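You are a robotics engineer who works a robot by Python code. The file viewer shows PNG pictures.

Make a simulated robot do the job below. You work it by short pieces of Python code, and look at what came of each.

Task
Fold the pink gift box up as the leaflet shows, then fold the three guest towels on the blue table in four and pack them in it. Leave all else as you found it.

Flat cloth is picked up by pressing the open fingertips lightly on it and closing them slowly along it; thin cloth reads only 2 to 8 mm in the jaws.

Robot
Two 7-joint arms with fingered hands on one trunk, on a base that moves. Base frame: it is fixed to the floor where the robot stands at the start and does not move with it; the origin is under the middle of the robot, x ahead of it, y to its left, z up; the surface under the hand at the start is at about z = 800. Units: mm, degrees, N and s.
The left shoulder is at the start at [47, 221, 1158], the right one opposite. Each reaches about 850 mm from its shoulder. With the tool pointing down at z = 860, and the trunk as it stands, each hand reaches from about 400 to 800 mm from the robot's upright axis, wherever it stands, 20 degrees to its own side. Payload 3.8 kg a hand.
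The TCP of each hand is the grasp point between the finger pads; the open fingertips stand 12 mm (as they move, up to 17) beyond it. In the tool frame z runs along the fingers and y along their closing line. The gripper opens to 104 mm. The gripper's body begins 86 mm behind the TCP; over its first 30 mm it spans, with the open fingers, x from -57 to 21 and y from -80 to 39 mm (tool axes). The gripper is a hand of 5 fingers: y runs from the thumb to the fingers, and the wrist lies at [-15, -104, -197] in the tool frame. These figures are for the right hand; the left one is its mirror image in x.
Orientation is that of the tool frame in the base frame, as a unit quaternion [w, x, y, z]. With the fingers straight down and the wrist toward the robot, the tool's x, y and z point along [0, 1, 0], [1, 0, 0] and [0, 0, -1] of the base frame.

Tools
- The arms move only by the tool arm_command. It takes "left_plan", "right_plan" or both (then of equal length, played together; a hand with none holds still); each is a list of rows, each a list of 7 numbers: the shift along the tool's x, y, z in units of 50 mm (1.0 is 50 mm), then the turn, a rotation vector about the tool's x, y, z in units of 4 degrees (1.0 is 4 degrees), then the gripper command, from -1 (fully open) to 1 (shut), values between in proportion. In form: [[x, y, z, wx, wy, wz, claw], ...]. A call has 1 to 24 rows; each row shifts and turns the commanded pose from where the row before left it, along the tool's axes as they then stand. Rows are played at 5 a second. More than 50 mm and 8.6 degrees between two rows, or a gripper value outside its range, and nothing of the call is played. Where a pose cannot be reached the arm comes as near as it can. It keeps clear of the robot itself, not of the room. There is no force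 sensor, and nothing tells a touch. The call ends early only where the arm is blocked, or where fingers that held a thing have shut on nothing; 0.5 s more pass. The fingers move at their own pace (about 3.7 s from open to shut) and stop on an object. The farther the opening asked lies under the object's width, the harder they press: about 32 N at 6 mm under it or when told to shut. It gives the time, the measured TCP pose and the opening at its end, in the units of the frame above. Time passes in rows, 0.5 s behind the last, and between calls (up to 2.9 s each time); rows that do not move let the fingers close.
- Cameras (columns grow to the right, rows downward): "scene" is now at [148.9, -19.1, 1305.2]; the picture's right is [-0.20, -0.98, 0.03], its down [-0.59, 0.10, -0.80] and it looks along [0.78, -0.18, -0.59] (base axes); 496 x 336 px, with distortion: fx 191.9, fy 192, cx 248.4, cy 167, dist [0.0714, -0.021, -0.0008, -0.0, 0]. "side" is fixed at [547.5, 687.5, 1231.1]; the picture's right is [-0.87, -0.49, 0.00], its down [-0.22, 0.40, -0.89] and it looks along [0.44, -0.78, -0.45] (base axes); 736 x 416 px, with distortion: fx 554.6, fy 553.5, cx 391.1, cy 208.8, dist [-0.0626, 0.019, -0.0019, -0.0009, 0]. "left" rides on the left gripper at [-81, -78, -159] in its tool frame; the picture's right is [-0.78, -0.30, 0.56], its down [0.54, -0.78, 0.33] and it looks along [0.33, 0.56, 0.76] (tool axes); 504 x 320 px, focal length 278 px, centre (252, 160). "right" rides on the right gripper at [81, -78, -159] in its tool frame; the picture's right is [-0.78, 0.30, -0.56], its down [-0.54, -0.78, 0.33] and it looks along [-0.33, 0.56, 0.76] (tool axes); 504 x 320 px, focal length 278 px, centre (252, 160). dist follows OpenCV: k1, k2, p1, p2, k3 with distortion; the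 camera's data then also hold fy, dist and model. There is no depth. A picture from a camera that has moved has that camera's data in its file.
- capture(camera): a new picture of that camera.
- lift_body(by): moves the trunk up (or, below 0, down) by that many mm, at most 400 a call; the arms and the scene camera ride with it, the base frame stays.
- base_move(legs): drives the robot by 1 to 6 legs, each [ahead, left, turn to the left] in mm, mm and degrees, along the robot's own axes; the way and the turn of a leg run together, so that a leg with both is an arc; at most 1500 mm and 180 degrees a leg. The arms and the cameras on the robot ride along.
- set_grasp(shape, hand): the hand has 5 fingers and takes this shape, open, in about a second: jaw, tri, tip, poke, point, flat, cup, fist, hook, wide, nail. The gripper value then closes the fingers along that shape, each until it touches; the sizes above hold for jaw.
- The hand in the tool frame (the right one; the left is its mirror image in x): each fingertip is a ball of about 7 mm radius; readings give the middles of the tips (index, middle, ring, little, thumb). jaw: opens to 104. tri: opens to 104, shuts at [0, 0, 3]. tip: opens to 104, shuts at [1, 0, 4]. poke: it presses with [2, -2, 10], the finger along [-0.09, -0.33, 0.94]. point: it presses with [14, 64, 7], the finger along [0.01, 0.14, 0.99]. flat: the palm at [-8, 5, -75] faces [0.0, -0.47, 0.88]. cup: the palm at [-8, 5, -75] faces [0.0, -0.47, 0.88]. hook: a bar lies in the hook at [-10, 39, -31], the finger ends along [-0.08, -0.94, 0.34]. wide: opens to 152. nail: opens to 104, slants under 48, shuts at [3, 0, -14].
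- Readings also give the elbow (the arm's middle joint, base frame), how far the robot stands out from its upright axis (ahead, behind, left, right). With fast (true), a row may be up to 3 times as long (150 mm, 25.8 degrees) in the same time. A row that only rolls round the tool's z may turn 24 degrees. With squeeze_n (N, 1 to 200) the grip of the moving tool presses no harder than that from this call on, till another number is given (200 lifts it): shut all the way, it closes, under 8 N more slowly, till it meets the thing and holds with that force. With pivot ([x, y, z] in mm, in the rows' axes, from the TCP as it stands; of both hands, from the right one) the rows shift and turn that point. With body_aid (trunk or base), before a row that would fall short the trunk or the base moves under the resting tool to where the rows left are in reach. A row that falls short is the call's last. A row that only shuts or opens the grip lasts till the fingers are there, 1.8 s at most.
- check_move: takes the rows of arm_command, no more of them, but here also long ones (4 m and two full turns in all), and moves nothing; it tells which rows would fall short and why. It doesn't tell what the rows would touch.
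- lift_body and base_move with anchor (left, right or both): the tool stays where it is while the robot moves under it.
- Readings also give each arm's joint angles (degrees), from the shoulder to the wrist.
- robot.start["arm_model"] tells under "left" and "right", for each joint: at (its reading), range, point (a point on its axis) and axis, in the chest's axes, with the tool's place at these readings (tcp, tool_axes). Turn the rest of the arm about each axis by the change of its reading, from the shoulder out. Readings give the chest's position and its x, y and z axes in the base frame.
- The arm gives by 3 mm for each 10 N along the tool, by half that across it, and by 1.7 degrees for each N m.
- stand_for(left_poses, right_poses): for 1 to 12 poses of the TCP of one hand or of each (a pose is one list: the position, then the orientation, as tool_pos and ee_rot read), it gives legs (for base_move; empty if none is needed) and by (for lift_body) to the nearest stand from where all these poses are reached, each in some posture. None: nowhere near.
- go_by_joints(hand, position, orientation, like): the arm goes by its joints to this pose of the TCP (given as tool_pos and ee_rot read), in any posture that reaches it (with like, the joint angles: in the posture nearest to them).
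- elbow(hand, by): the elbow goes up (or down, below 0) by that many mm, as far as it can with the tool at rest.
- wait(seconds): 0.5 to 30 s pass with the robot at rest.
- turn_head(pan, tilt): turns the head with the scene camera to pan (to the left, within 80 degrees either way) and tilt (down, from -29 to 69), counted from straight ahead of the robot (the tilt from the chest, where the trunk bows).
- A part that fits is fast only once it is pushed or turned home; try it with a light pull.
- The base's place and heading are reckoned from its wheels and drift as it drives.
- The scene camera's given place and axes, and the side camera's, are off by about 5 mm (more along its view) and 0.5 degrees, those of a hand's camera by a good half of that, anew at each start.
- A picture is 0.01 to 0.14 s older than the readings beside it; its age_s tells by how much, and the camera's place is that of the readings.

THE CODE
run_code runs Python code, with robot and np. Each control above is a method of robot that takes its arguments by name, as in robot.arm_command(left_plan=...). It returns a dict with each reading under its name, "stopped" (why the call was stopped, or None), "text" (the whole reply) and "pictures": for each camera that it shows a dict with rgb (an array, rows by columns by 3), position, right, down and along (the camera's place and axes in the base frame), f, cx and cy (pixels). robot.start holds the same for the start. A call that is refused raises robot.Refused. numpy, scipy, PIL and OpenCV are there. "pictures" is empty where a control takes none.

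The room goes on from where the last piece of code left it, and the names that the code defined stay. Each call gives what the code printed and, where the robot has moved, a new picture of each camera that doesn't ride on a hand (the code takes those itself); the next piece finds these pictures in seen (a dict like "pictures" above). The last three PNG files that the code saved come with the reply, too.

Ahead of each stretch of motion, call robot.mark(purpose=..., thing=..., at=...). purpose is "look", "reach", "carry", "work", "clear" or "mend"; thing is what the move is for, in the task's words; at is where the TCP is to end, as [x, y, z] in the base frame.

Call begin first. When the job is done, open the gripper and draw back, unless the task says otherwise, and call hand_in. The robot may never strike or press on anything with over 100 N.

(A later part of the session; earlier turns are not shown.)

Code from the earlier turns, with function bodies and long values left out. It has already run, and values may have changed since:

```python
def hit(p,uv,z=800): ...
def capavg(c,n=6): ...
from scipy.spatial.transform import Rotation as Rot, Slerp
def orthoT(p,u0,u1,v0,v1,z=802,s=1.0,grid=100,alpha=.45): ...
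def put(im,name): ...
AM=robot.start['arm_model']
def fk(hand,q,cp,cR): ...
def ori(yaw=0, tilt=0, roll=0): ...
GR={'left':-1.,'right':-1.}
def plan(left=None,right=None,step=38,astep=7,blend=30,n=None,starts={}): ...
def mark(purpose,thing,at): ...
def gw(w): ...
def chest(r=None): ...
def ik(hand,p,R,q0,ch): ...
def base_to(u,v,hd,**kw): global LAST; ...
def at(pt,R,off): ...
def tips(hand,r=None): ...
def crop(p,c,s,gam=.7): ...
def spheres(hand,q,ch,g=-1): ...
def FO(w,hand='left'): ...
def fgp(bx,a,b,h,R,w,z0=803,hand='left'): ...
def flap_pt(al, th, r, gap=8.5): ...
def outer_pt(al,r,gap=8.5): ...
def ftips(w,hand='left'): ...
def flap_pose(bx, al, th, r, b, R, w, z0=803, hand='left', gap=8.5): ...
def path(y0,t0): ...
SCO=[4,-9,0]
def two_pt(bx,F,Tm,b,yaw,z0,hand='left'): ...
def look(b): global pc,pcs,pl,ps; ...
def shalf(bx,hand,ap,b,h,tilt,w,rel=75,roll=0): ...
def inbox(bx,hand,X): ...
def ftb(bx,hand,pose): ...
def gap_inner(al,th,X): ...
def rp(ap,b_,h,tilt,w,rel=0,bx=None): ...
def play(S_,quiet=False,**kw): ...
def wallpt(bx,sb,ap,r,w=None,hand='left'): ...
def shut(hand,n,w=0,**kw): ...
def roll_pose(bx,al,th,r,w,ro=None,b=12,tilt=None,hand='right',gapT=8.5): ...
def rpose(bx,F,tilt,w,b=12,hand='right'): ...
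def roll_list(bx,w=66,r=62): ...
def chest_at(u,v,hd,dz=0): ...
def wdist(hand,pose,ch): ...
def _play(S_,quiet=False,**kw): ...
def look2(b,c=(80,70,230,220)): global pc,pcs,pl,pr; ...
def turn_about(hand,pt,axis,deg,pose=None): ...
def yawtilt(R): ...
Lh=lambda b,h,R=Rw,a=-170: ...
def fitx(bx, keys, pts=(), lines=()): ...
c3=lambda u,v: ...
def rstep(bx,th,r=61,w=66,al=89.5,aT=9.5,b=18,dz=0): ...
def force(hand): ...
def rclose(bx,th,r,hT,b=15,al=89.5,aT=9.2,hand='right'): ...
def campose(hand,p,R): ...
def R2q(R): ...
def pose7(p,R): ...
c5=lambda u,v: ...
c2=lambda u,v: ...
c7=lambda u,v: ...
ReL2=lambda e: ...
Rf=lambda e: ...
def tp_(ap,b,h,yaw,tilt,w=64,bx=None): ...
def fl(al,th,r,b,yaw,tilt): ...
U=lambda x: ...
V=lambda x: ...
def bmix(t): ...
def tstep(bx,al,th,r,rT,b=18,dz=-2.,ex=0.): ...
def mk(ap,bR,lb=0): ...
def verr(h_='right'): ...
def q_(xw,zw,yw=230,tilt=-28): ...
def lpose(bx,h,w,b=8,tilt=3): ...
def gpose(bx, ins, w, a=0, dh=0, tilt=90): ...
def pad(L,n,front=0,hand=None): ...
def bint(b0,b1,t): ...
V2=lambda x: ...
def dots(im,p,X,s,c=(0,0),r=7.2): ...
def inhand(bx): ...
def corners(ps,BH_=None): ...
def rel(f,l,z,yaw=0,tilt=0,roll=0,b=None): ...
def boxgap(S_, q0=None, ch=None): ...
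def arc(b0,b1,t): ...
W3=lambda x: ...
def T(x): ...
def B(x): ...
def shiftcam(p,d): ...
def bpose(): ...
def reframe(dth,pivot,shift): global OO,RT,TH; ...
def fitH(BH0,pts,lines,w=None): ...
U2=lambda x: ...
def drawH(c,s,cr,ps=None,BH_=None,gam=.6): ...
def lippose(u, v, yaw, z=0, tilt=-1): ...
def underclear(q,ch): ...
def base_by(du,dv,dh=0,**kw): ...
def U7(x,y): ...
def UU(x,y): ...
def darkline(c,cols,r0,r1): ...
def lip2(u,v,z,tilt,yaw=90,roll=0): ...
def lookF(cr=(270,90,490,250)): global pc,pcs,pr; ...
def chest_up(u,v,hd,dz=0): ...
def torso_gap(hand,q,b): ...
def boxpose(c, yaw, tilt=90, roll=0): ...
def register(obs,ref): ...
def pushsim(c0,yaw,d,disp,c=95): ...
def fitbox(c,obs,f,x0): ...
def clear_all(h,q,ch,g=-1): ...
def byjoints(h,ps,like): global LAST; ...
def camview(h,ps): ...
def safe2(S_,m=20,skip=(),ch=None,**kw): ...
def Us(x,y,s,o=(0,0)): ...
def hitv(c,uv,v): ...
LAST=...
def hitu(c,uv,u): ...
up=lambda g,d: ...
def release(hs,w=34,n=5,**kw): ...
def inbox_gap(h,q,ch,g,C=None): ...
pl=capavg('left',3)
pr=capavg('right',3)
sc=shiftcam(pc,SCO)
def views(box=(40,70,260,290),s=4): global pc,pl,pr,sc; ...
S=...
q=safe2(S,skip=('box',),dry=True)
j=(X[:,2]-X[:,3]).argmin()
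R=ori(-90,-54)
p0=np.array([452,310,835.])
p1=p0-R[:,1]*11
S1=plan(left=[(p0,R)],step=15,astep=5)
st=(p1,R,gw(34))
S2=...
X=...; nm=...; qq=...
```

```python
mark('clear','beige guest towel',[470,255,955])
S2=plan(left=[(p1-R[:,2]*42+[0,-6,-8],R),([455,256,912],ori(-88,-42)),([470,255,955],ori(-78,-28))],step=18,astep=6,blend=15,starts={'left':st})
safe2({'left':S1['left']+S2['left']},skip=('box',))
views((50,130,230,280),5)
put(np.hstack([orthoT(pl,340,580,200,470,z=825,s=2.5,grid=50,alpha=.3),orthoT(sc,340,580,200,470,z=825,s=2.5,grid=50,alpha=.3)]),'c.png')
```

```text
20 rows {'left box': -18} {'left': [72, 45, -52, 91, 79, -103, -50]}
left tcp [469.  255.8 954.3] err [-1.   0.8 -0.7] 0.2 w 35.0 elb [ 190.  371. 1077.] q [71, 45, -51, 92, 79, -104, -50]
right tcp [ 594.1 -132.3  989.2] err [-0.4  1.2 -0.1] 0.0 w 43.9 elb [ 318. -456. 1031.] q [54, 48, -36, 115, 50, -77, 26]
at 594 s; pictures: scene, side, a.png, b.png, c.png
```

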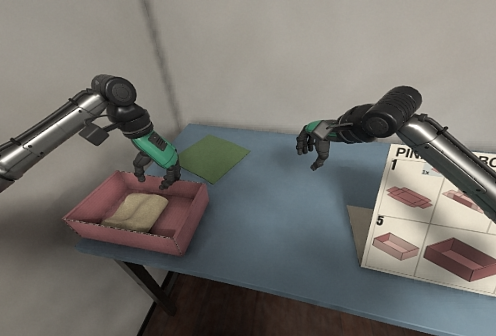

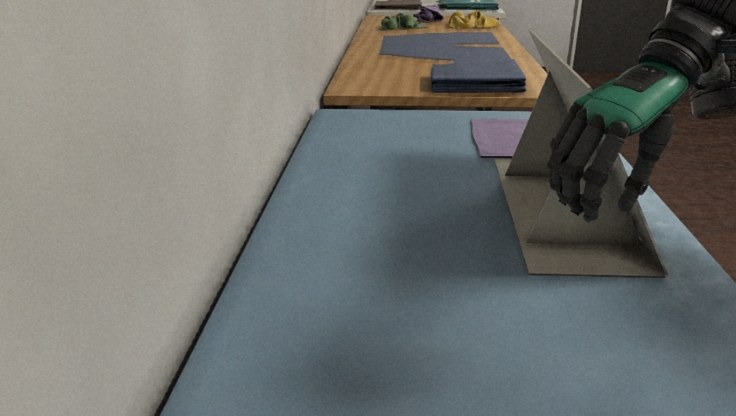

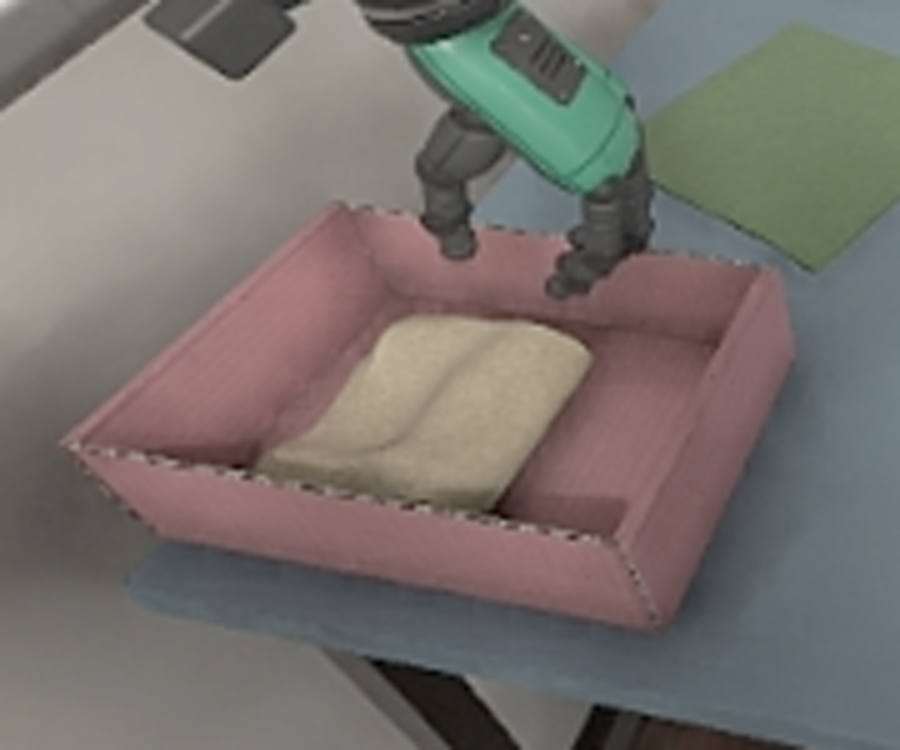

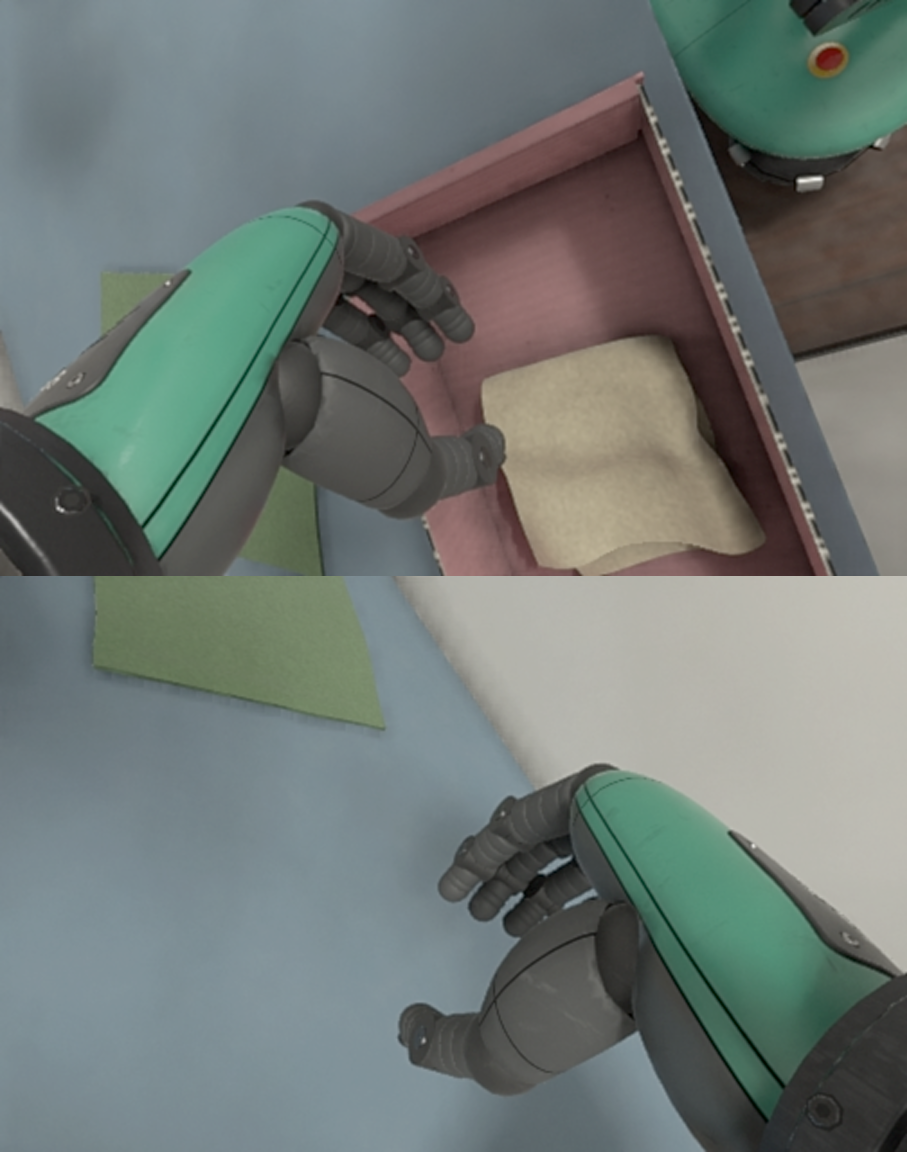

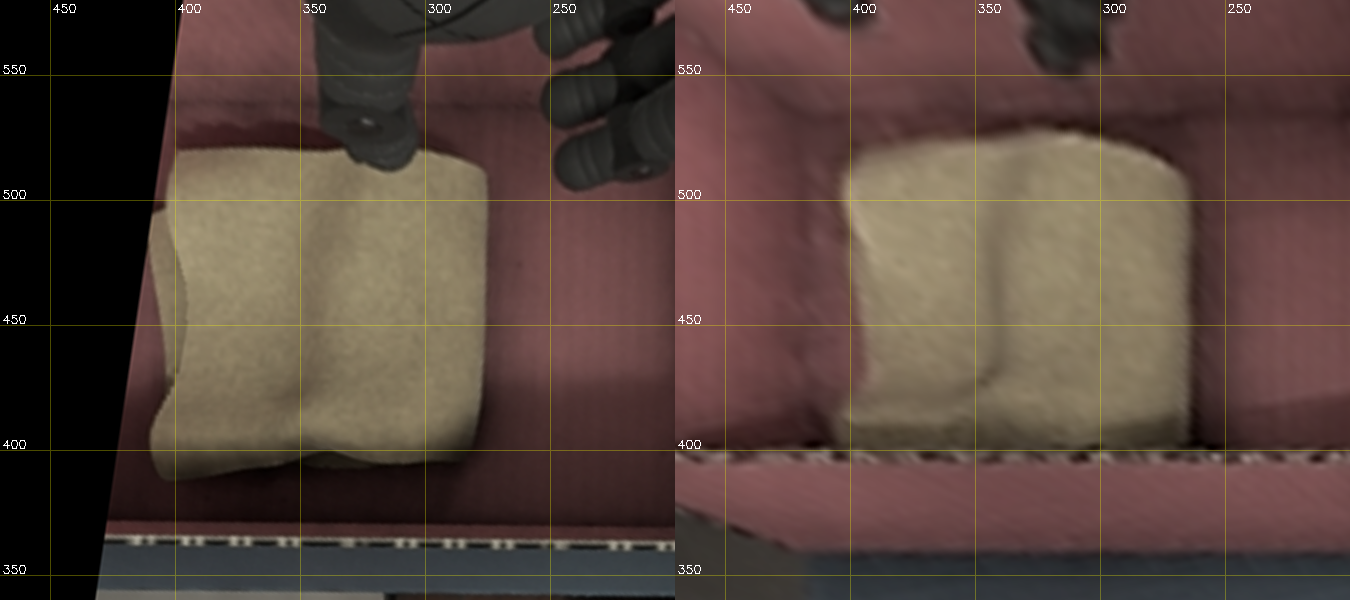

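```python
R=ori(-90,-30); w=76; off=[11,w/2+7,4]
a0=at([456,252,880],R,off); a1=at([456,254,819],R,off); a2=at([456,294,819],R,off); a3=at([458,282,865],R,off)
S1=plan(left=[(*a0,gw(w)),(*a1,gw(w))],step=16,astep=5,blend=10); S1['left']=[(s[0],s[1],gw(w)) for s in S1['left']]
S2=plan(left=[a2],step=10,starts={'left':(*a1,gw(w))})
qq=np.array(LAST['left_joint angles'],float)
for s in S1['left']+S2['left']:
    qq,e=ik('left',s[0],s[1],qq,chest()); X,nm=spheres('left',qq,chest(),s[2]); th=[i for i,k in enumerate(nm) if k=='thumb']; print(s[0].round(),round(e),inbox_gap('left',qq,chest(),s[2]),round((X[:,2]-X[:,3]).min()),round((X[th,2]-X[th,3]).min()),clear_all('left',qq,chest(),1)['wall'],qq.round())
# green towel corners
put(orthoT(sc,560,1040,0,460,z=803,s=2,grid=50,alpha=.3),'a.png')
```

```text
[466. 260. 948.] 0 (52, 'fing') 915 959 80 [  71.   45.  -51.   92.   79. -103.  -52.]
[460. 268. 936.] 0 (48, 'fing') 903 948 75 [  69.   47.  -52.   94.   78. -102.  -55.]
[454. 277. 924.] 0 (47, 'fing') 890 936 70 [  67.   49.  -52.   95.   78. -101.  -59.]
[448. 285. 912.] 0 (50, 'fing') 878 924 66 [  65.   50.  -52.   96.   78. -100.  -62.]
[445. 289. 897.] 0 (53, 'fing') 863 910 64 [ 64.  51. -52.  96.  77. -99. -64.]
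[445. 290. 881.] 0 (51, 'fing') 847 894 65 [ 62.  51. -53.  96.  76. -97. -65.]
[445. 290. 866.] 0 (49, 'fing') 832 878 66 [ 61.  51. -53.  95.  75. -95. -66.]
[445. 291. 852.] 0 (49, 'fing') 818 865 67 [ 60.  51. -54.  94.  74. -94. -66.]
[445. 291. 845.] 0 (49, 'fing') 811 858 68 [ 59.  51. -54.  94.  73. -93. -67.]
[445. 296. 845.] 0 (53, 'fing') 811 858 67 [ 59.  51. -54.  94.  74. -93. -67.]
[445. 304. 845.] 0 (53, 'fing') 811 858 65 [ 59.  52. -53.  93.  74. -93. -69.]
[445. 312. 845.] 0 (53, 'fing') 811 858 64 [ 59.  52. -53.  92.  74. -93. -70.]
[445. 320. 845.] 0 (53, 'fing') 811 858 62 [ 59.  53. -53.  91.  75. -93. -71.]
[445. 327. 845.] 0 (53, 'fing') 811 858 61 [ 59.  53. -53.  91.  75. -93. -72.]
[445. 331. 845.] 0 (53, 'fing') 811 858 60 [ 59.  53. -53.  90.  75. -93. -73.]
at 594 s; pictures: a.png
```

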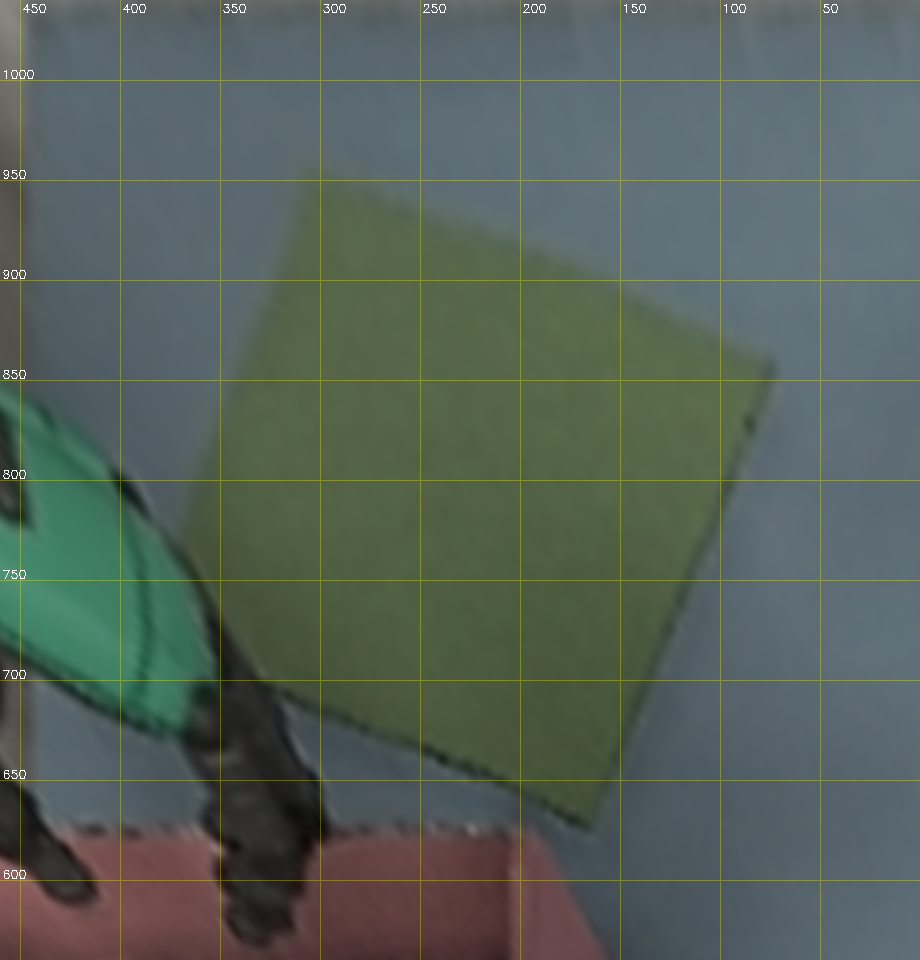

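```python
mark('work','beige guest towel, packed to the left wall of the box',a2[0])
safe2({'left':S1['left']+S2['left']},skip=('box',),quiet=True)
mark('clear','beige guest towel',[520,300,975])
safe2(plan(left=[(*a3,gw(70)),([470,305,945],ori(-80,-22),gw(55)),([520,300,975],ori(-58,-8),gw(42))],step=28,astep=7,blend=20),skip=('box',))
views((50,130,230,280),5)
put(np.hstack([orthoT(pl,340,580,150,470,z=825,s=2.2,grid=50,alpha=.3),orthoT(sc,340,580,150,470,z=825,s=2.2,grid=50,alpha=.3)]),'c.png')
```

```text
15 rows {'left box': -8} {'left': [59, 53, -53, 90, 75, -93, -73]}

9 rows {'left box': -8} {'left': [69, 46, -41, 77, 86, -93, -47]}
left tcp [520.2 301.  974.7] err [ 0.2  1.  -0.3] 0.2 w 41.0 elb [ 180.  379. 1079.] q [70, 46, -41, 77, 86, -92, -47]
right tcp [ 594.1 -132.3  989.3] err [-0.4  1.2  0. ] 0.0 w 43.9 elb [ 318. -456. 1032.] q [54, 48, -36, 115, 50, -77, 26]
at 599 s; pictures: scene, side, a.png, b.png, c.png
```

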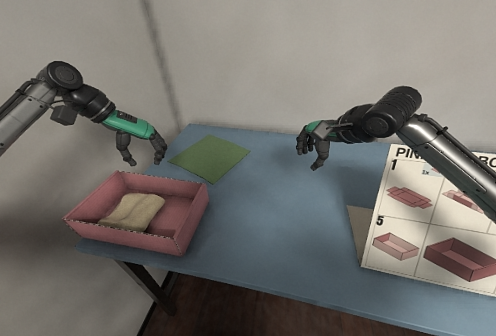

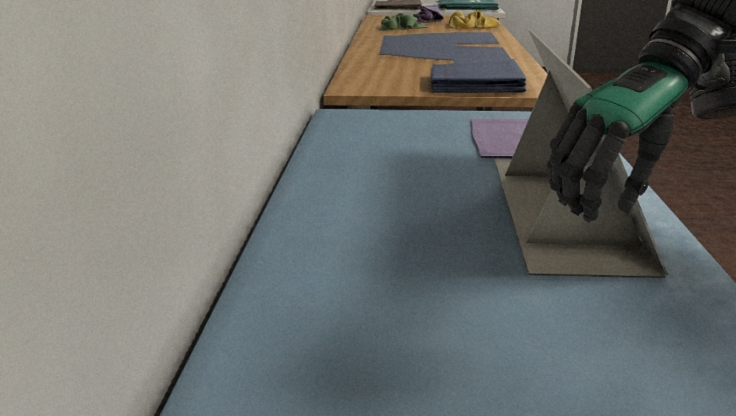

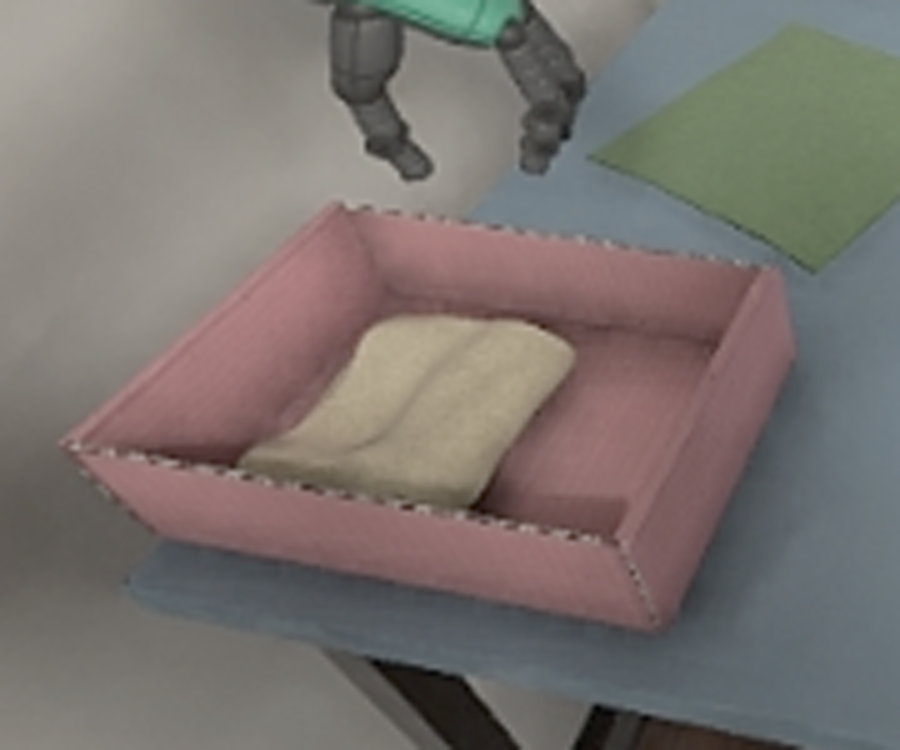

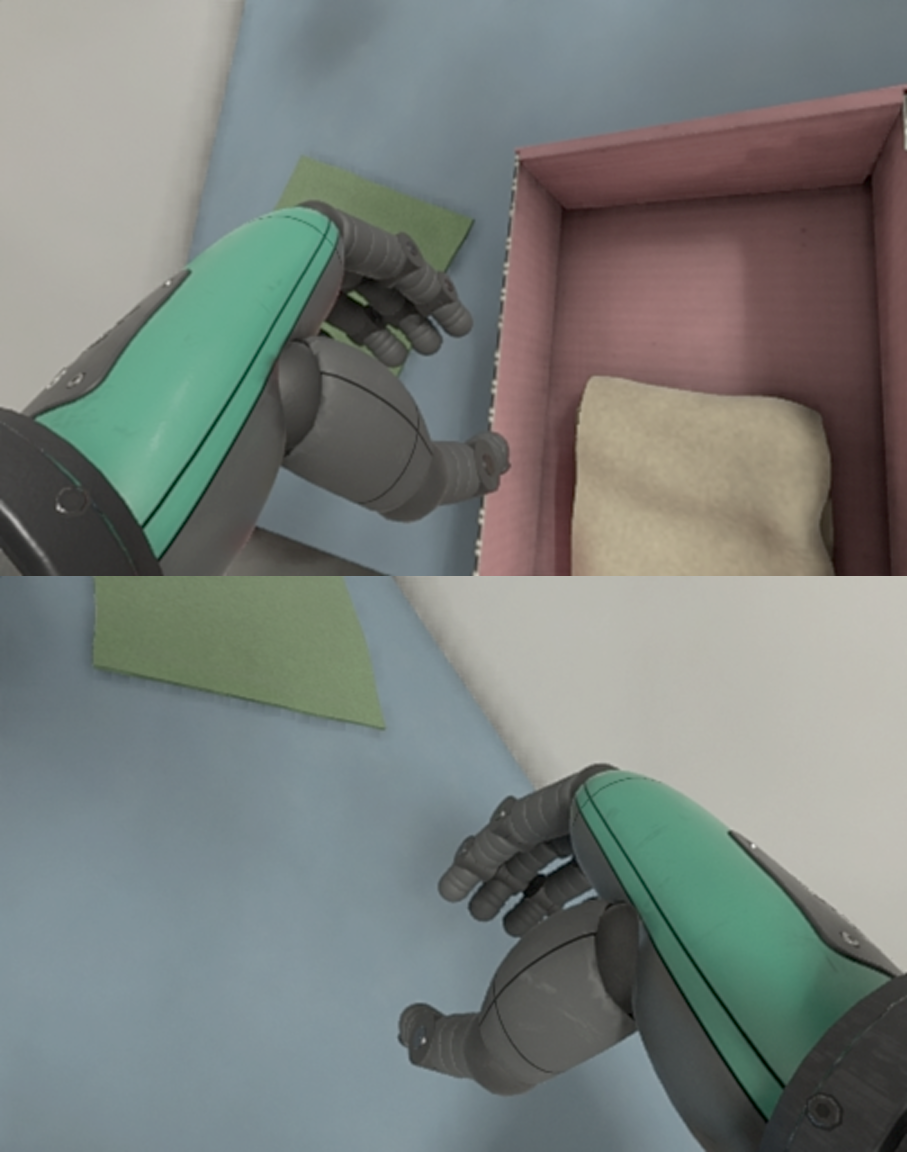

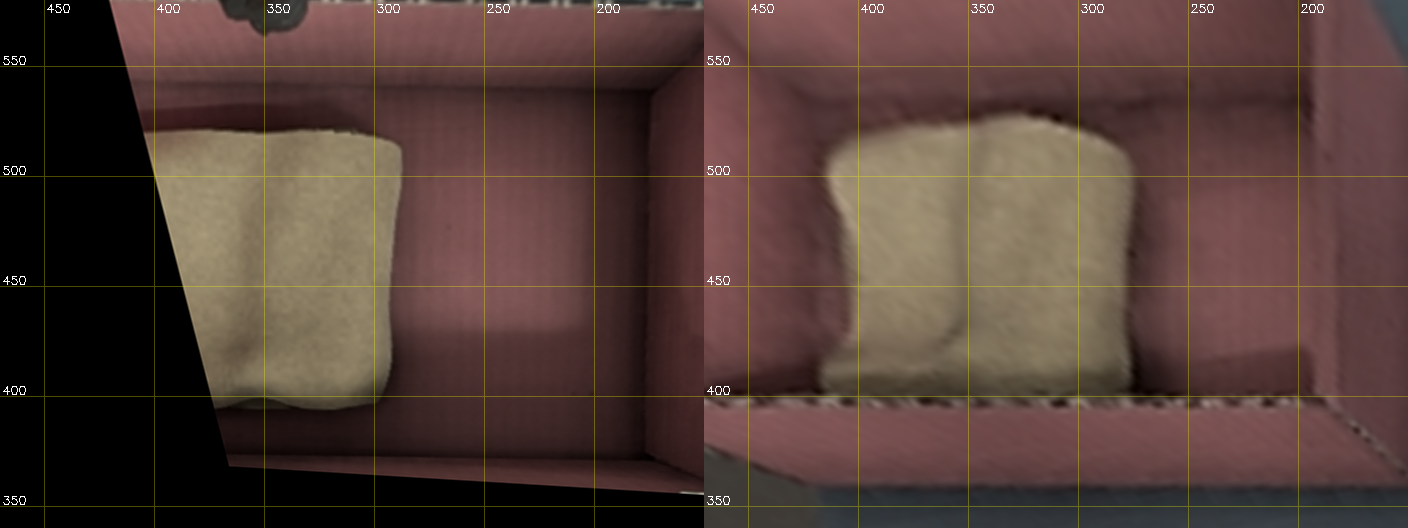

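```python
print(AM['left']['range'])
qL=np.array(LAST['left_joint angles'],float); qR=np.array(LAST['right_joint angles'],float)
tp,tR,pts,ax=fk('left',qL,*chest()); print(pts.round(), np.linalg.norm(pts[3]-pts[1]),np.linalg.norm(pts[5]-pts[3]))
put(orthoT(sc,560,1040,0,460,z=803,s=2,grid=50,alpha=.3),'a.png')
G=dict(NR=np.array([627,163.]),NL=np.array([719,388.]),FL=np.array([960,304.]),FR=np.array([861,71.]))
mR=(G['NR']+G['FR'])/2; mL=(G['NL']+G['FL'])/2; e=(mL-mR)/np.linalg.norm(mL-mR); print(mR,mL,e,np.linalg.norm(mL-mR))
PL=(np.r_[mL-e*30,817.5],ori(-38,0)); PR=(np.r_[mR+e*26,814.5],ori(-6,0))
print(robot.stand_for(left_poses=[[*map(float,B(PL[0])),*R2q(PL[1])]],right_poses=[[*map(float,B(PR[0])),*R2q(PR[1])]])['text'][:600])
for b in [(70,-65,17),(100,-40,10),(120,-20,5),(120,-20,15),(140,0,10),(140,0,20),(160,0,15),(160,-30,20),(180,-30,20)]:
    ch=chest_at(*b); o=[]
    for h,P_,q0 in (('left',PL,[70,20,-40,40,80,-70,-30]),('right',PR,[70,20,-40,40,70,-70,20])):
        q,er=ik(h,P_[0],P_[1],q0,ch); o.append((round(er),q.round().astype(int).tolist(),clear_all(h,q,ch,0)))
    print(b,o)
```

```text
[[-66.0, 170.0], [-23.0, 147.0], [-147.0, 147.0], [2.0, 144.0], [-164.0, 164.0], [-115.0, 115.0], [-172.0, 172.0]]
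[[  37.   77. 1159.]
 [  23.  144. 1159.]
 [  63.  217. 1131.]
 [ 180.  379. 1079.]
 [ 285.  395. 1105.]
 [ 492.  373. 1185.]
 [ 506.  351. 1137.]] 293.4991771769573 329.32166342682706
[744. 117.] [839.5 346. ] [0.38490155 0.92295764] 248.11539653959406
legs: [[225.0, 75.0, 0.0]]
by: -100.0
(70, -65, 17) [(101, [80, 4, -56, 10, 89, -44, -66], {'box': 68, 'table': 6, 'wall': 131, 'stand': 503}), (6, [80, -17, -67, 11, 26, -57, 64], {'box': 109, 'table': 2, 'wall': 258, 'stand': 214})]
(100, -40, 10) [(54, [80, 11, -51, 10, 86, -51, -65], {'box': 112, 'table': 7, 'wall': 99, 'stand': 525}), (0, [77, -17, -69, 23, 24, -63, 66], {'box': 112, 'table': 1, 'wall': 252, 'stand': 186})]
(120, -20, 5) [(20, [83, 12, -43, 3, 81, -56, -69], {'box': 148, 'table': 15, 'wall': 85, 'stand': 518}), (0, [74, -16, -71, 34, 23, -67, 67], {'box': 112, 'table': 1, 'wall': 252, 'stand': 163})]
(120, -20, 15) [(51, [81, 4, -52, 9, 84, -52, -64], {'box': 114, 'table': 4, 'wall': 95, 'stand': 534}), (0, [69, 4, -68, 57, 21, -77, 73], {'box': 111, 'table': 1, 'wall': 252, 'stand': 103})]
(140, 0, 10) [(15, [78, 11, -46, 16, 78, -56, -59], {'box': 137, 'table': 7, 'wall': 73, 'stand': 557}), (0, [68, 2, -69, 61, 20, -78, 73], {'box': 111, 'table': 1, 'wall': 252, 'stand': 99})]
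(140, 0, 20) [(48, [81, -3, -51, 8, 81, -52, -63], {'box': 116, 'table': 3, 'wall': 92, 'stand': 541}), (0, [64, 17, -66, 75, 20, -84, 77], {'box': 111, 'table': 1, 'wall': 252, 'stand': 68})]
(160, 0, 15) [(15, [78, 7, -47, 16, 78, -56, -59], {'box': 137, 'table': 7, 'wall': 73, 'stand': 557}), (0, [64, 11, -68, 74, 19, -84, 77], {'box': 111, 'table': 1, 'wall': 252, 'stand': 67})]
(160, -30, 20) [(38, [82, -1, -49, 6, 82, -54, -67], {'box': 126, 'table': 4, 'wall': 89, 'stand': 520}), (0, [64, 13, -67, 73, 19, -86, 79], {'box': 111, 'table': 1, 'wall': 252, 'stand': 58})]
(180, -30, 20) [(24, [82, 0, -49, 6, 82, -57, -67], {'box': 141, 'table': 4, 'wall': 80, 'stand': 521}), (0, [63, 14, -68, 78, 18, -89, 81], {'box': 111, 'table': 1, 'wall': 252, 'stand': 50})]
at 599 s; pictures: scene, side, a.png
```

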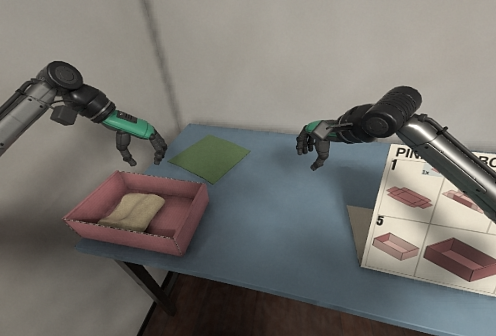

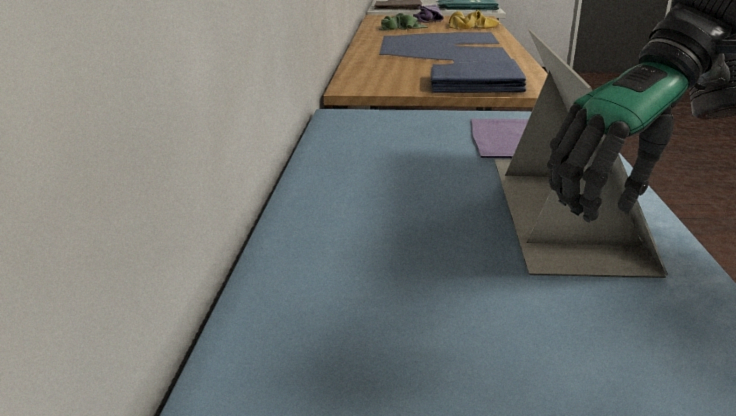

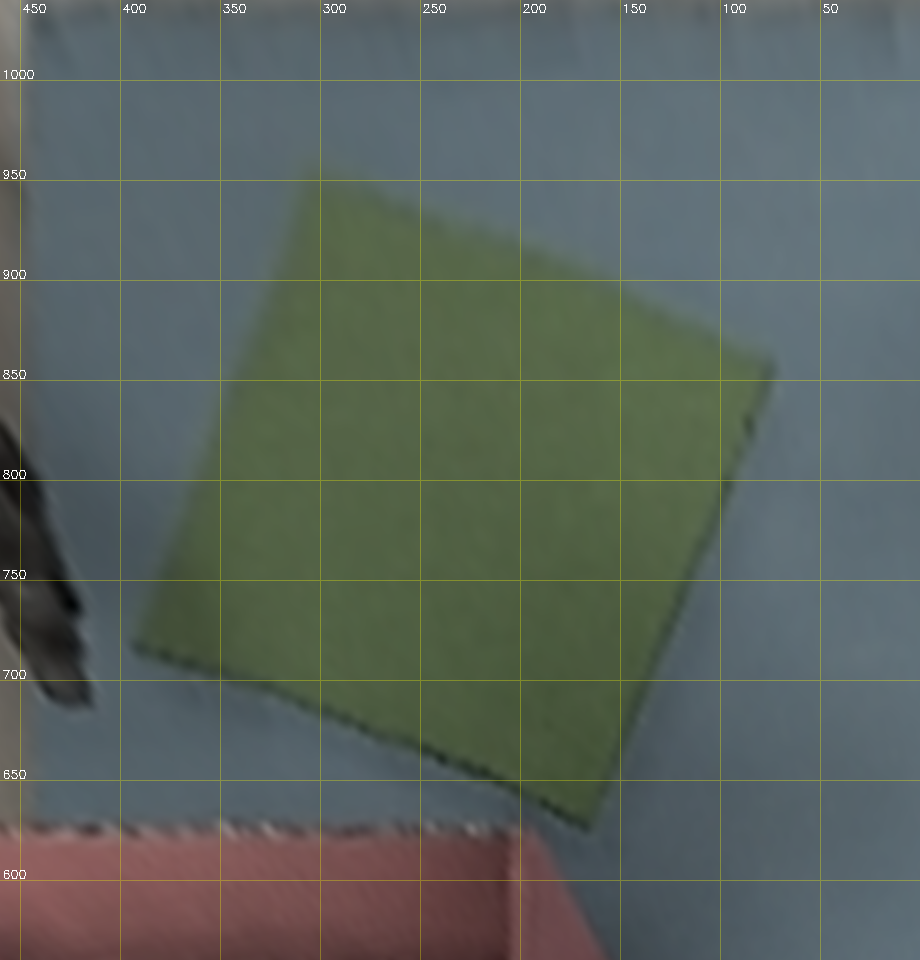

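```python
p8=capavg('scene',10); put(crop(p8,(60,220,496,336),3.4,gam=.45),'a.png')
put(orthoT(shiftcam(p8,SCO),200,1200,-500,600,z=0,s=.8,grid=100,alpha=.3),'b.png')
print(robot.start['text'][:1800])
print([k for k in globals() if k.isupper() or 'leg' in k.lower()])
```

```text
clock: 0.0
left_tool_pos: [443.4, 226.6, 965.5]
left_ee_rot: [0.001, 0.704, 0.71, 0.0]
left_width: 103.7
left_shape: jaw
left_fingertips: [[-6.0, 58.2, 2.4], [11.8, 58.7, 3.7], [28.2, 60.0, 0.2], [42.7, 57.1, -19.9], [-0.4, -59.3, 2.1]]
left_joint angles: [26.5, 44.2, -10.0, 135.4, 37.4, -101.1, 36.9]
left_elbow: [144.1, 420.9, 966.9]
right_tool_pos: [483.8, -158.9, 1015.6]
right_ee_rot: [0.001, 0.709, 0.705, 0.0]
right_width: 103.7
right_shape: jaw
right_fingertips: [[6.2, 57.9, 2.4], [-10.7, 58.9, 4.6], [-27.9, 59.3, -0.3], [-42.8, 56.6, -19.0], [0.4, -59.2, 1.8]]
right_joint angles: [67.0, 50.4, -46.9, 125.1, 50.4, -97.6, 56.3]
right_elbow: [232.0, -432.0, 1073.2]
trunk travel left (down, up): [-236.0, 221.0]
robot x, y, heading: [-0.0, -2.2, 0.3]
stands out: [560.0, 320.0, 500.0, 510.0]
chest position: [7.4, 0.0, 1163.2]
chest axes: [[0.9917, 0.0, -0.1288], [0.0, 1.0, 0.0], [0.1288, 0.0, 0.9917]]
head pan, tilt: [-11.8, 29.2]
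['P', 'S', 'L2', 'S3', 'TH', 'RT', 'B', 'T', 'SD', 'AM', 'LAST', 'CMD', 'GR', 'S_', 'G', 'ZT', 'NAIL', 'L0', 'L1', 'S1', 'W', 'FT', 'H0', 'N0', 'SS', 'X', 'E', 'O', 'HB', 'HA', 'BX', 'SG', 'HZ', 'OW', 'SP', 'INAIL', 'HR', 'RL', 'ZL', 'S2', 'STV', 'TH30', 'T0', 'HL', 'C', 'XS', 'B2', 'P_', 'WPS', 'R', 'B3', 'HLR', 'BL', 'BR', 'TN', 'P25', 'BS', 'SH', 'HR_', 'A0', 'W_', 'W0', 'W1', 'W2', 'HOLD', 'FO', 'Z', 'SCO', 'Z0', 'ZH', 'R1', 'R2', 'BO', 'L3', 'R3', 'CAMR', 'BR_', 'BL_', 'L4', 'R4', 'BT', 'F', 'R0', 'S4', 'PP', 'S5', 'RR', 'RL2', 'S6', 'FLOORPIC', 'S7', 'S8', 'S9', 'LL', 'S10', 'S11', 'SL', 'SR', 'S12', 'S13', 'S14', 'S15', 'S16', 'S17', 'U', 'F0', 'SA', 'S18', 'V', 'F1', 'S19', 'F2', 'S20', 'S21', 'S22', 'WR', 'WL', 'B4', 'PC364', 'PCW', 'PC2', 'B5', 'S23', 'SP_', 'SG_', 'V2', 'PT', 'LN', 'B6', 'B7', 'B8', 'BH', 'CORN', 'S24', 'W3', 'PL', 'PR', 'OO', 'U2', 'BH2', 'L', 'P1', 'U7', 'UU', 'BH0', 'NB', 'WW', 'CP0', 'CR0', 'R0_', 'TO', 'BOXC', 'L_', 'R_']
at 599 s; pictures: a.png, b.png
```

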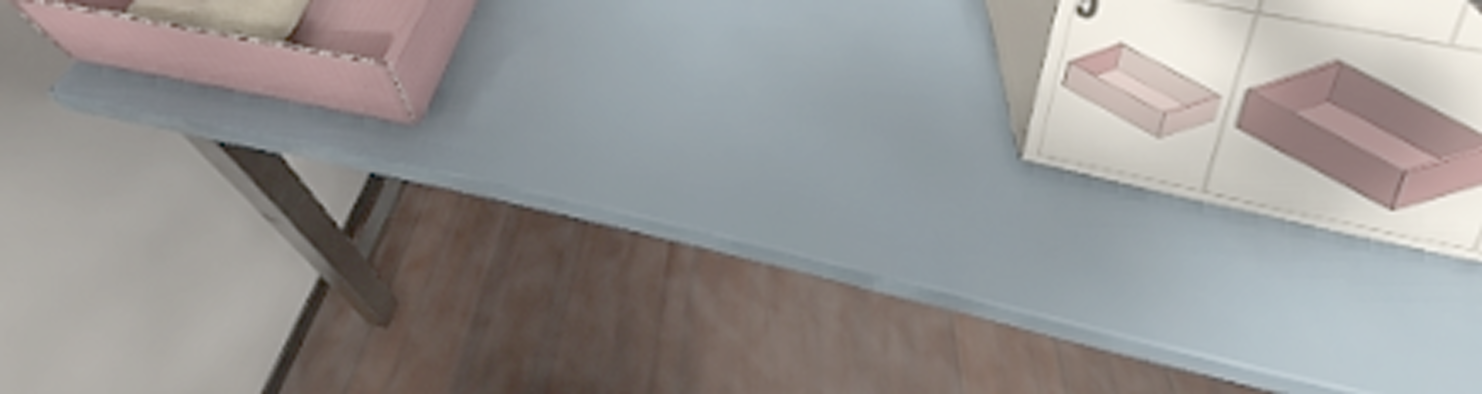

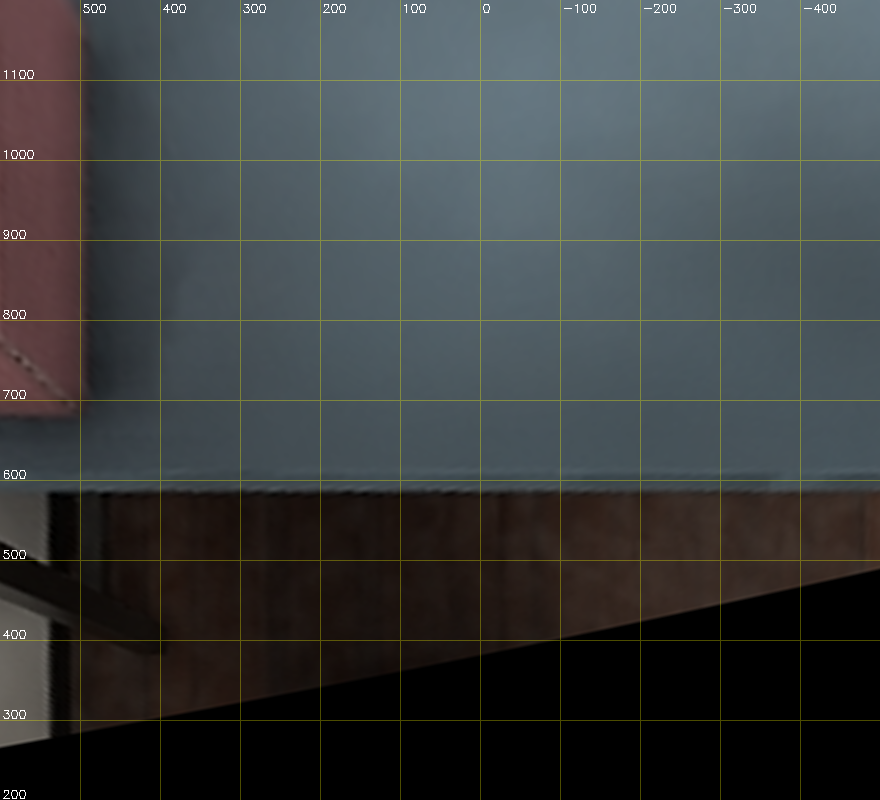

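```python
cv_=camview('left',(np.array([445.9,346.6,973.7]),ori(-90,-28)))
b0=np.array(bpose()); Rb=Rot.from_euler('z',b0[2],degrees=True)
for nm,px,z in (('wheel out',(720,125),80),('wheel out',(795,70),80),('wheel front',(660,110),80),('shell',(700,97),200),('shell',(820,30),200),('shell front',(545,0),200),('shell',(600,62),200)):
    X=T(hit(cv_,Us(*px,1.8),z)); print(nm,Rb.inv().apply(X-[b0[0],b0[1],0]).round())
def ride(ps,b_from,b_to):
    Rz=Rot.from_euler('z',b_to[2]-b_from[2],degrees=True).as_matrix()
    return (np.array([*b_to[:2],0])+Rz@(np.array(ps[0])-[*b_from[:2],0]),Rz@ps[1])
def simpath(S_,q,ch,g=None,verbose=False):
    q={h:np.array(v,float) for h,v in q.items()}; g=dict(g or GR); worst={}
    for i in range(len(next(iter(S_.values())))):
        sp={}
        for h in q:
            if h in S_:
                q[h],e=ik(h,S_[h][i][0],S_[h][i][1],q[h],ch); g[h]=S_[h][i][2]; worst[h+' ik']=min(worst.get(h+' ik',0),-round(e))
            for k,v in clear_all(h,q[h],ch,g[h]).items():
                if k!='table': worst[h+' '+k]=min(worst.get(h+' '+k,1e9),v)
            sp[h]=spheres(h,q[h],ch,g[h])[0]
        A,Bq=sp['left'],sp['right']; worst['arms']=min(worst.get('arms',1e9),round((np.linalg.norm(A[:,None,:3]-Bq[None,:,:3],axis=2)-A[:,None,3]-Bq[None,:,3]).min()))
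    print({k:v for k,v in worst.items() if (v<70 and 'ik' not in k) or v<0},{h:q[h].round().astype(int).tolist() for h in q}); return q
qnow=lambda:{h:np.array(LAST[h+'_joint angles'],float) for h in('left','right')}
PL=(np.r_[mL-e*29,817.5],ori(-37,0),gw(42)); PR=(np.r_[mR+e*26,814.5],ori(-6,0),gw(42))
for b in [(150,0,0),(165,0,0),(180,-10,0),(180,-10,-5),(165,10,-5),(195,-20,0)]:
    print(b)
    pre={h:(*ride((P_[0]+[-10,0,120],P_[1]),b,b0),gw(42)) for h,P_ in(('left',PL),('right',PR))}
    q=simpath(plan(left=[pre['left']],right=[pre['right']]),qnow(),chest())
    q=simpath(plan(left=[PL],right=[PR],starts={'left':(PL[0]+[-10,0,120],PL[1],PL[2]),'right':(PR[0]+[-10,0,120],PR[1],PR[2])}),q,chest_at(*b))
```

```text
wheel out [168. 273.  80.]
wheel out [ 25. 296.  80.]
wheel front [214. 172.  80.]
shell [184. 225. 200.]
shell [  9. 284. 200.]
shell front [ 225. -103.  200.]
shell [243.  54. 200.]
(150, 0, 0)
{'left box': 51, 'left wall': 37, 'right box': 38, 'arms': 30} {'left': [71, 40, -41, 58, 76, -72, -33], 'right': [74, -12, -60, 60, 18, -89, 63]}
{'left wall': 60, 'arms': 30} {'left': [65, 33, -42, 43, 76, -60, -45], 'right': [67, -15, -66, 47, 14, -73, 66]}
(165, 0, 0)
{'left box': 45, 'left wall': 40, 'right box': 38, 'arms': 30} {'left': [68, 43, -40, 64, 76, -72, -31], 'right': [73, -11, -61, 65, 18, -92, 64]}
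{'left wall': 47, 'arms': 30} {'left': [61, 37, -41, 51, 77, -60, -41], 'right': [65, -13, -67, 53, 13, -76, 68]}
(180, -10, 0)
{'left box': 42, 'left wall': 33, 'right box': 38, 'arms': 30} {'left': [66, 47, -39, 68, 78, -72, -30], 'right': [72, -12, -62, 67, 17, -94, 66]}
{'left wall': 43, 'arms': 30} {'left': [58, 41, -41, 57, 77, -60, -40], 'right': [64, -13, -68, 55, 13, -78, 69]}
(180, -10, -5)
{'left box': 41, 'left wall': -6, 'right box': 37, 'arms': 30} {'left': [59, 56, -36, 74, 81, -71, -28], 'right': [74, -18, -64, 60, 19, -90, 64]}
{'left wall': 30, 'arms': 30} {'left': [52, 50, -38, 64, 80, -59, -37], 'right': [67, -20, -71, 46, 15, -74, 68]}
(165, 10, -5)
{'left box': 42, 'left wall': 8, 'right box': 38, 'arms': 30} {'left': [62, 52, -37, 72, 78, -71, -27], 'right': [74, -16, -63, 60, 19, -89, 62]}
{'left wall': 25, 'arms': 30} {'left': [55, 46, -39, 61, 78, -59, -36], 'right': [67, -18, -69, 47, 15, -73, 66]}
(195, -20, 0)
{'left box': 42, 'left wall': 26, 'right box': 37, 'arms': 30} {'left': [63, 50, -38, 72, 79, -72, -29], 'right': [71, -13, -63, 68, 17, -95, 67]}
{'left wall': 40, 'arms': 30} {'left': [55, 44, -40, 61, 79, -60, -39], 'right': [63, -13, -69, 58, 12, -80, 71]}
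at 599 s; pictures: none, as the robot has not moved
```

```python
B1=(138,-5,0)
pre={h:(*ride((P_[0]+[-10,0,120],P_[1]),B1,b0),gw(42)) for h,P_ in(('left',PL),('right',PR))}
q=simpath(plan(left=[pre['left']],right=[pre['right']]),qnow(),chest())
for t in (.33,.66,1):
    ch=chest_at(*(b0+(np.array(B1)-b0)*t)); print({h:clear_all(h,q[h],ch,0) for h in q})
q=simpath(plan(left=[PL],right=[PR],starts={'left':(PL[0]+[-10,0,120],PL[1],PL[2]),'right':(PR[0]+[-10,0,120],PR[1],PR[2])}),q,chest_at(*B1))
UL,UR=(PL[0]+[-10,0,150],PL[1],1),(PR[0]+[-10,0,153],PR[1],1)
q1=simpath(plan(left=[UL],right=[UR],starts={'left':PL,'right':PR}),q,chest_at(*B1))
def pair(u,v,z,tilt,hd=0,sep=192,dy=15.5,g=1):
    # both hands on a line square to heading hd, tilted about that line
    Rz=Rot.from_euler('z',hd,degrees=True).as_matrix(); Rt=Rot.from_euler('y',-tilt,degrees=True).as_matrix(); c=np.array([u,v,z],float)
    return (c+Rz@[0,sep/2,1.5],Rz@Rt@ori(-dy,0),g),(c+Rz@[0,-sep/2,-1.5],Rz@Rt@ori(dy,0),g)
for B2 in [(20,-80,0),(20,-80,10),(10,-40,5),(0,-60,12)]:
    print('B2',B2); ch=chest_at(*B2)
    st={'left':(*ride(UL,B1,B2),1),'right':(*ride(UR,B1,B2),1)}
    W=[pair(700,-25,945,15),pair(680,-25,905,25),pair(620,-25,885,30),pair(555,-25,835,35)]
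    q=simpath(plan(left=[w[0] for w in W],right=[w[1] for w in W],starts=st),q1,ch)
    st={'left':W[-1][0],'right':W[-1][1]}
    q=simpath(plan(left=[([520,75,900],ori(-15,30)),([560,200,1000],ori(-30,10)),([640,330,1050],ori(-30,10))],right=[([520,-120,900],ori(20,30)),([560,-50,900],ori(70,0)),([575,-25,817],ori(90,0))],starts=st),q,ch)
    st={'right':(np.array([575,-25,817.]),ori(90,0),1)}
    q=simpath(plan(right=[([575,-25,980],ori(90,0)),([500,100,1025],ori(90,-15)),([448,250,1000],ori(90,-28)),([448,205,930],ori(90,-36)),([448,275,835],ori(90,-40)),([448,280,835],ori(90,-54))],starts=st),q,ch)
```

```text
{'left box': 55, 'left wall': 30, 'right box': 39, 'arms': 30} {'left': [74, 38, -41, 51, 75, -72, -37], 'right': [76, -15, -60, 54, 19, -86, 62]}
{'left': {'box': 111, 'table': 123, 'wall': 39, 'stand': 584}, 'right': {'box': 64, 'table': 121, 'wall': 234, 'stand': 177}}
{'left': {'box': 141, 'table': 123, 'wall': 51, 'stand': 576}, 'right': {'box': 109, 'table': 121, 'wall': 242, 'stand': 158}}
{'left': {'box': 141, 'table': 123, 'wall': 64, 'stand': 573}, 'right': {'box': 158, 'table': 121, 'wall': 252, 'stand': 143}}
{'left wall': 64, 'arms': 30} {'left': [69, 29, -41, 33, 77, -60, -51], 'right': [70, -18, -66, 38, 16, -69, 65]}
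{'left wall': 64, 'arms': 30} {'left': [77, 38, -42, 52, 75, -75, -35], 'right': [79, -15, -58, 54, 20, -89, 60]}
B2 (20, -80, 0)
{'left box': 27, 'arms': 13} {'left': [21, 50, -45, 119, -19, -44, 61], 'right': [34, 35, -61, 113, -25, -57, 62]}
{'left box': 31, 'left wall': 31, 'right stand': 69, 'arms': 44} {'left': [71, 61, -37, 72, 90, -71, -29], 'right': [71, 12, -71, 60, 91, -64, -54]}
{'left wall': 46, 'right ik': -411, 'right box': 33} {'left': [71, 61, -37, 72, 90, -71, -29], 'right': [81, -22, -90, 28, 65, -94, -12]}
B2 (20, -80, 10)
{'left box': 28, 'left wall': 62, 'arms': 23} {'left': [30, 38, -51, 112, -13, -40, 49], 'right': [27, 46, -56, 121, -27, -62, 69]}
{'left box': 31, 'left wall': 46, 'right stand': 54, 'arms': 44} {'left': [83, 43, -48, 59, 88, -71, -33], 'right': [66, 29, -66, 75, 88, -62, -47]}
{'left wall': 46, 'right ik': -319, 'right box': -18, 'right stand': 59} {'left': [83, 43, -48, 59, 88, -71, -33], 'right': [83, -22, -90, 25, 69, -91, -13]}
B2 (10, -40, 5)
{'left box': 28, 'arms': 20} {'left': [32, 38, -55, 112, -18, -46, 56], 'right': [25, 45, -51, 118, -23, -53, 64]}
{'left box': 31, 'left wall': 14, 'arms': 44} {'left': [79, 50, -46, 70, 86, -69, -25], 'right': [68, 25, -66, 68, 91, -65, -54]}
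{'left wall': 41, 'right ik': -319, 'right box': -18, 'arms': 66} {'left': [79, 50, -46, 70, 86, -69, -25], 'right': [82, -22, -90, 27, 68, -93, -16]}
B2 (0, -60, 12)
{'left box': 28, 'left wall': 24, 'arms': 25} {'left': [35, 31, -55, 105, -12, -41, 47], 'right': [23, 50, -49, 120, -25, -58, 70]}
{'left box': 31, 'left wall': 45, 'right stand': 63, 'arms': 44} {'left': [87, 35, -51, 51, 87, -70, -34], 'right': [65, 32, -63, 73, 89, -64, -50]}
{'left wall': 46, 'right ik': -266, 'right box': -18, 'right stand': 67, 'arms': 43} {'left': [87, 35, -51, 51, 87, -70, -34], 'right': [84, -22, -90, 26, 69, -89, -16]}
at 599 s; pictures: none, as the robot has not moved
```

```python
mark('reach','green guest towel, middle line',PL[0]+[-10,-20,120])
pre={h:(*ride((P_[0]+[-10,-20,120],P_[1]),B1,b0),gw(42)) for h,P_ in(('left',PL),('right',PR))}
pre['right']=(pre['right'][0]+[0,0,8],)+pre['right'][1:]
safe2(plan(left=[pre['left']],right=[pre['right']],step=34))
base_to(*B1)
views((100,60,400,280),3)
put(np.hstack([orthoT(p_,600,1000,30,430,z=804,s=1.5,grid=50,alpha=.3) for p_ in (pl,pr)]),'c.png')
```

```text
10 rows {'left box': 56, 'left wall': 49, 'right box': 47, 'arms': 30} {'left': [73, 37, -42, 54, 74, -71, -33], 'right': [75, -11, -59, 60, 19, -89, 61]}
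left tcp [624.6 354.3 936.8] err [-0.2  1.8 -0.7] 0.3 w 41.2 elb [ 219.  348. 1078.] q [73, 37, -41, 54, 74, -72, -34]
right tcp [587.6 164.1 942.5] err [-0.4  1.2  0. ] 0.5 w 43.0 elb [ 367. -163. 1085.] q [80, -9, -67, 59, 28, -87, 64]
leg [125.6  65.6] -11.7
base [142.2  -0.8   0. ] 0.5 None [750.0, 390.0, 450.0, 360.0]
left tcp [813.6 309.6 936.6] err [0. 0. 0.] 0.0 w 41.2 elb [ 415.  381. 1077.] q [73, 37, -41, 54, 74, -72, -34]
right tcp [741.5 130.7 942.1] err [0. 0. 0.] 0.0 w 43.0 elb [ 463. -149. 1084.] q [80, -9, -67, 59, 28, -87, 64]
at 604 s; pictures: scene, side, a.png, b.png, c.png
```

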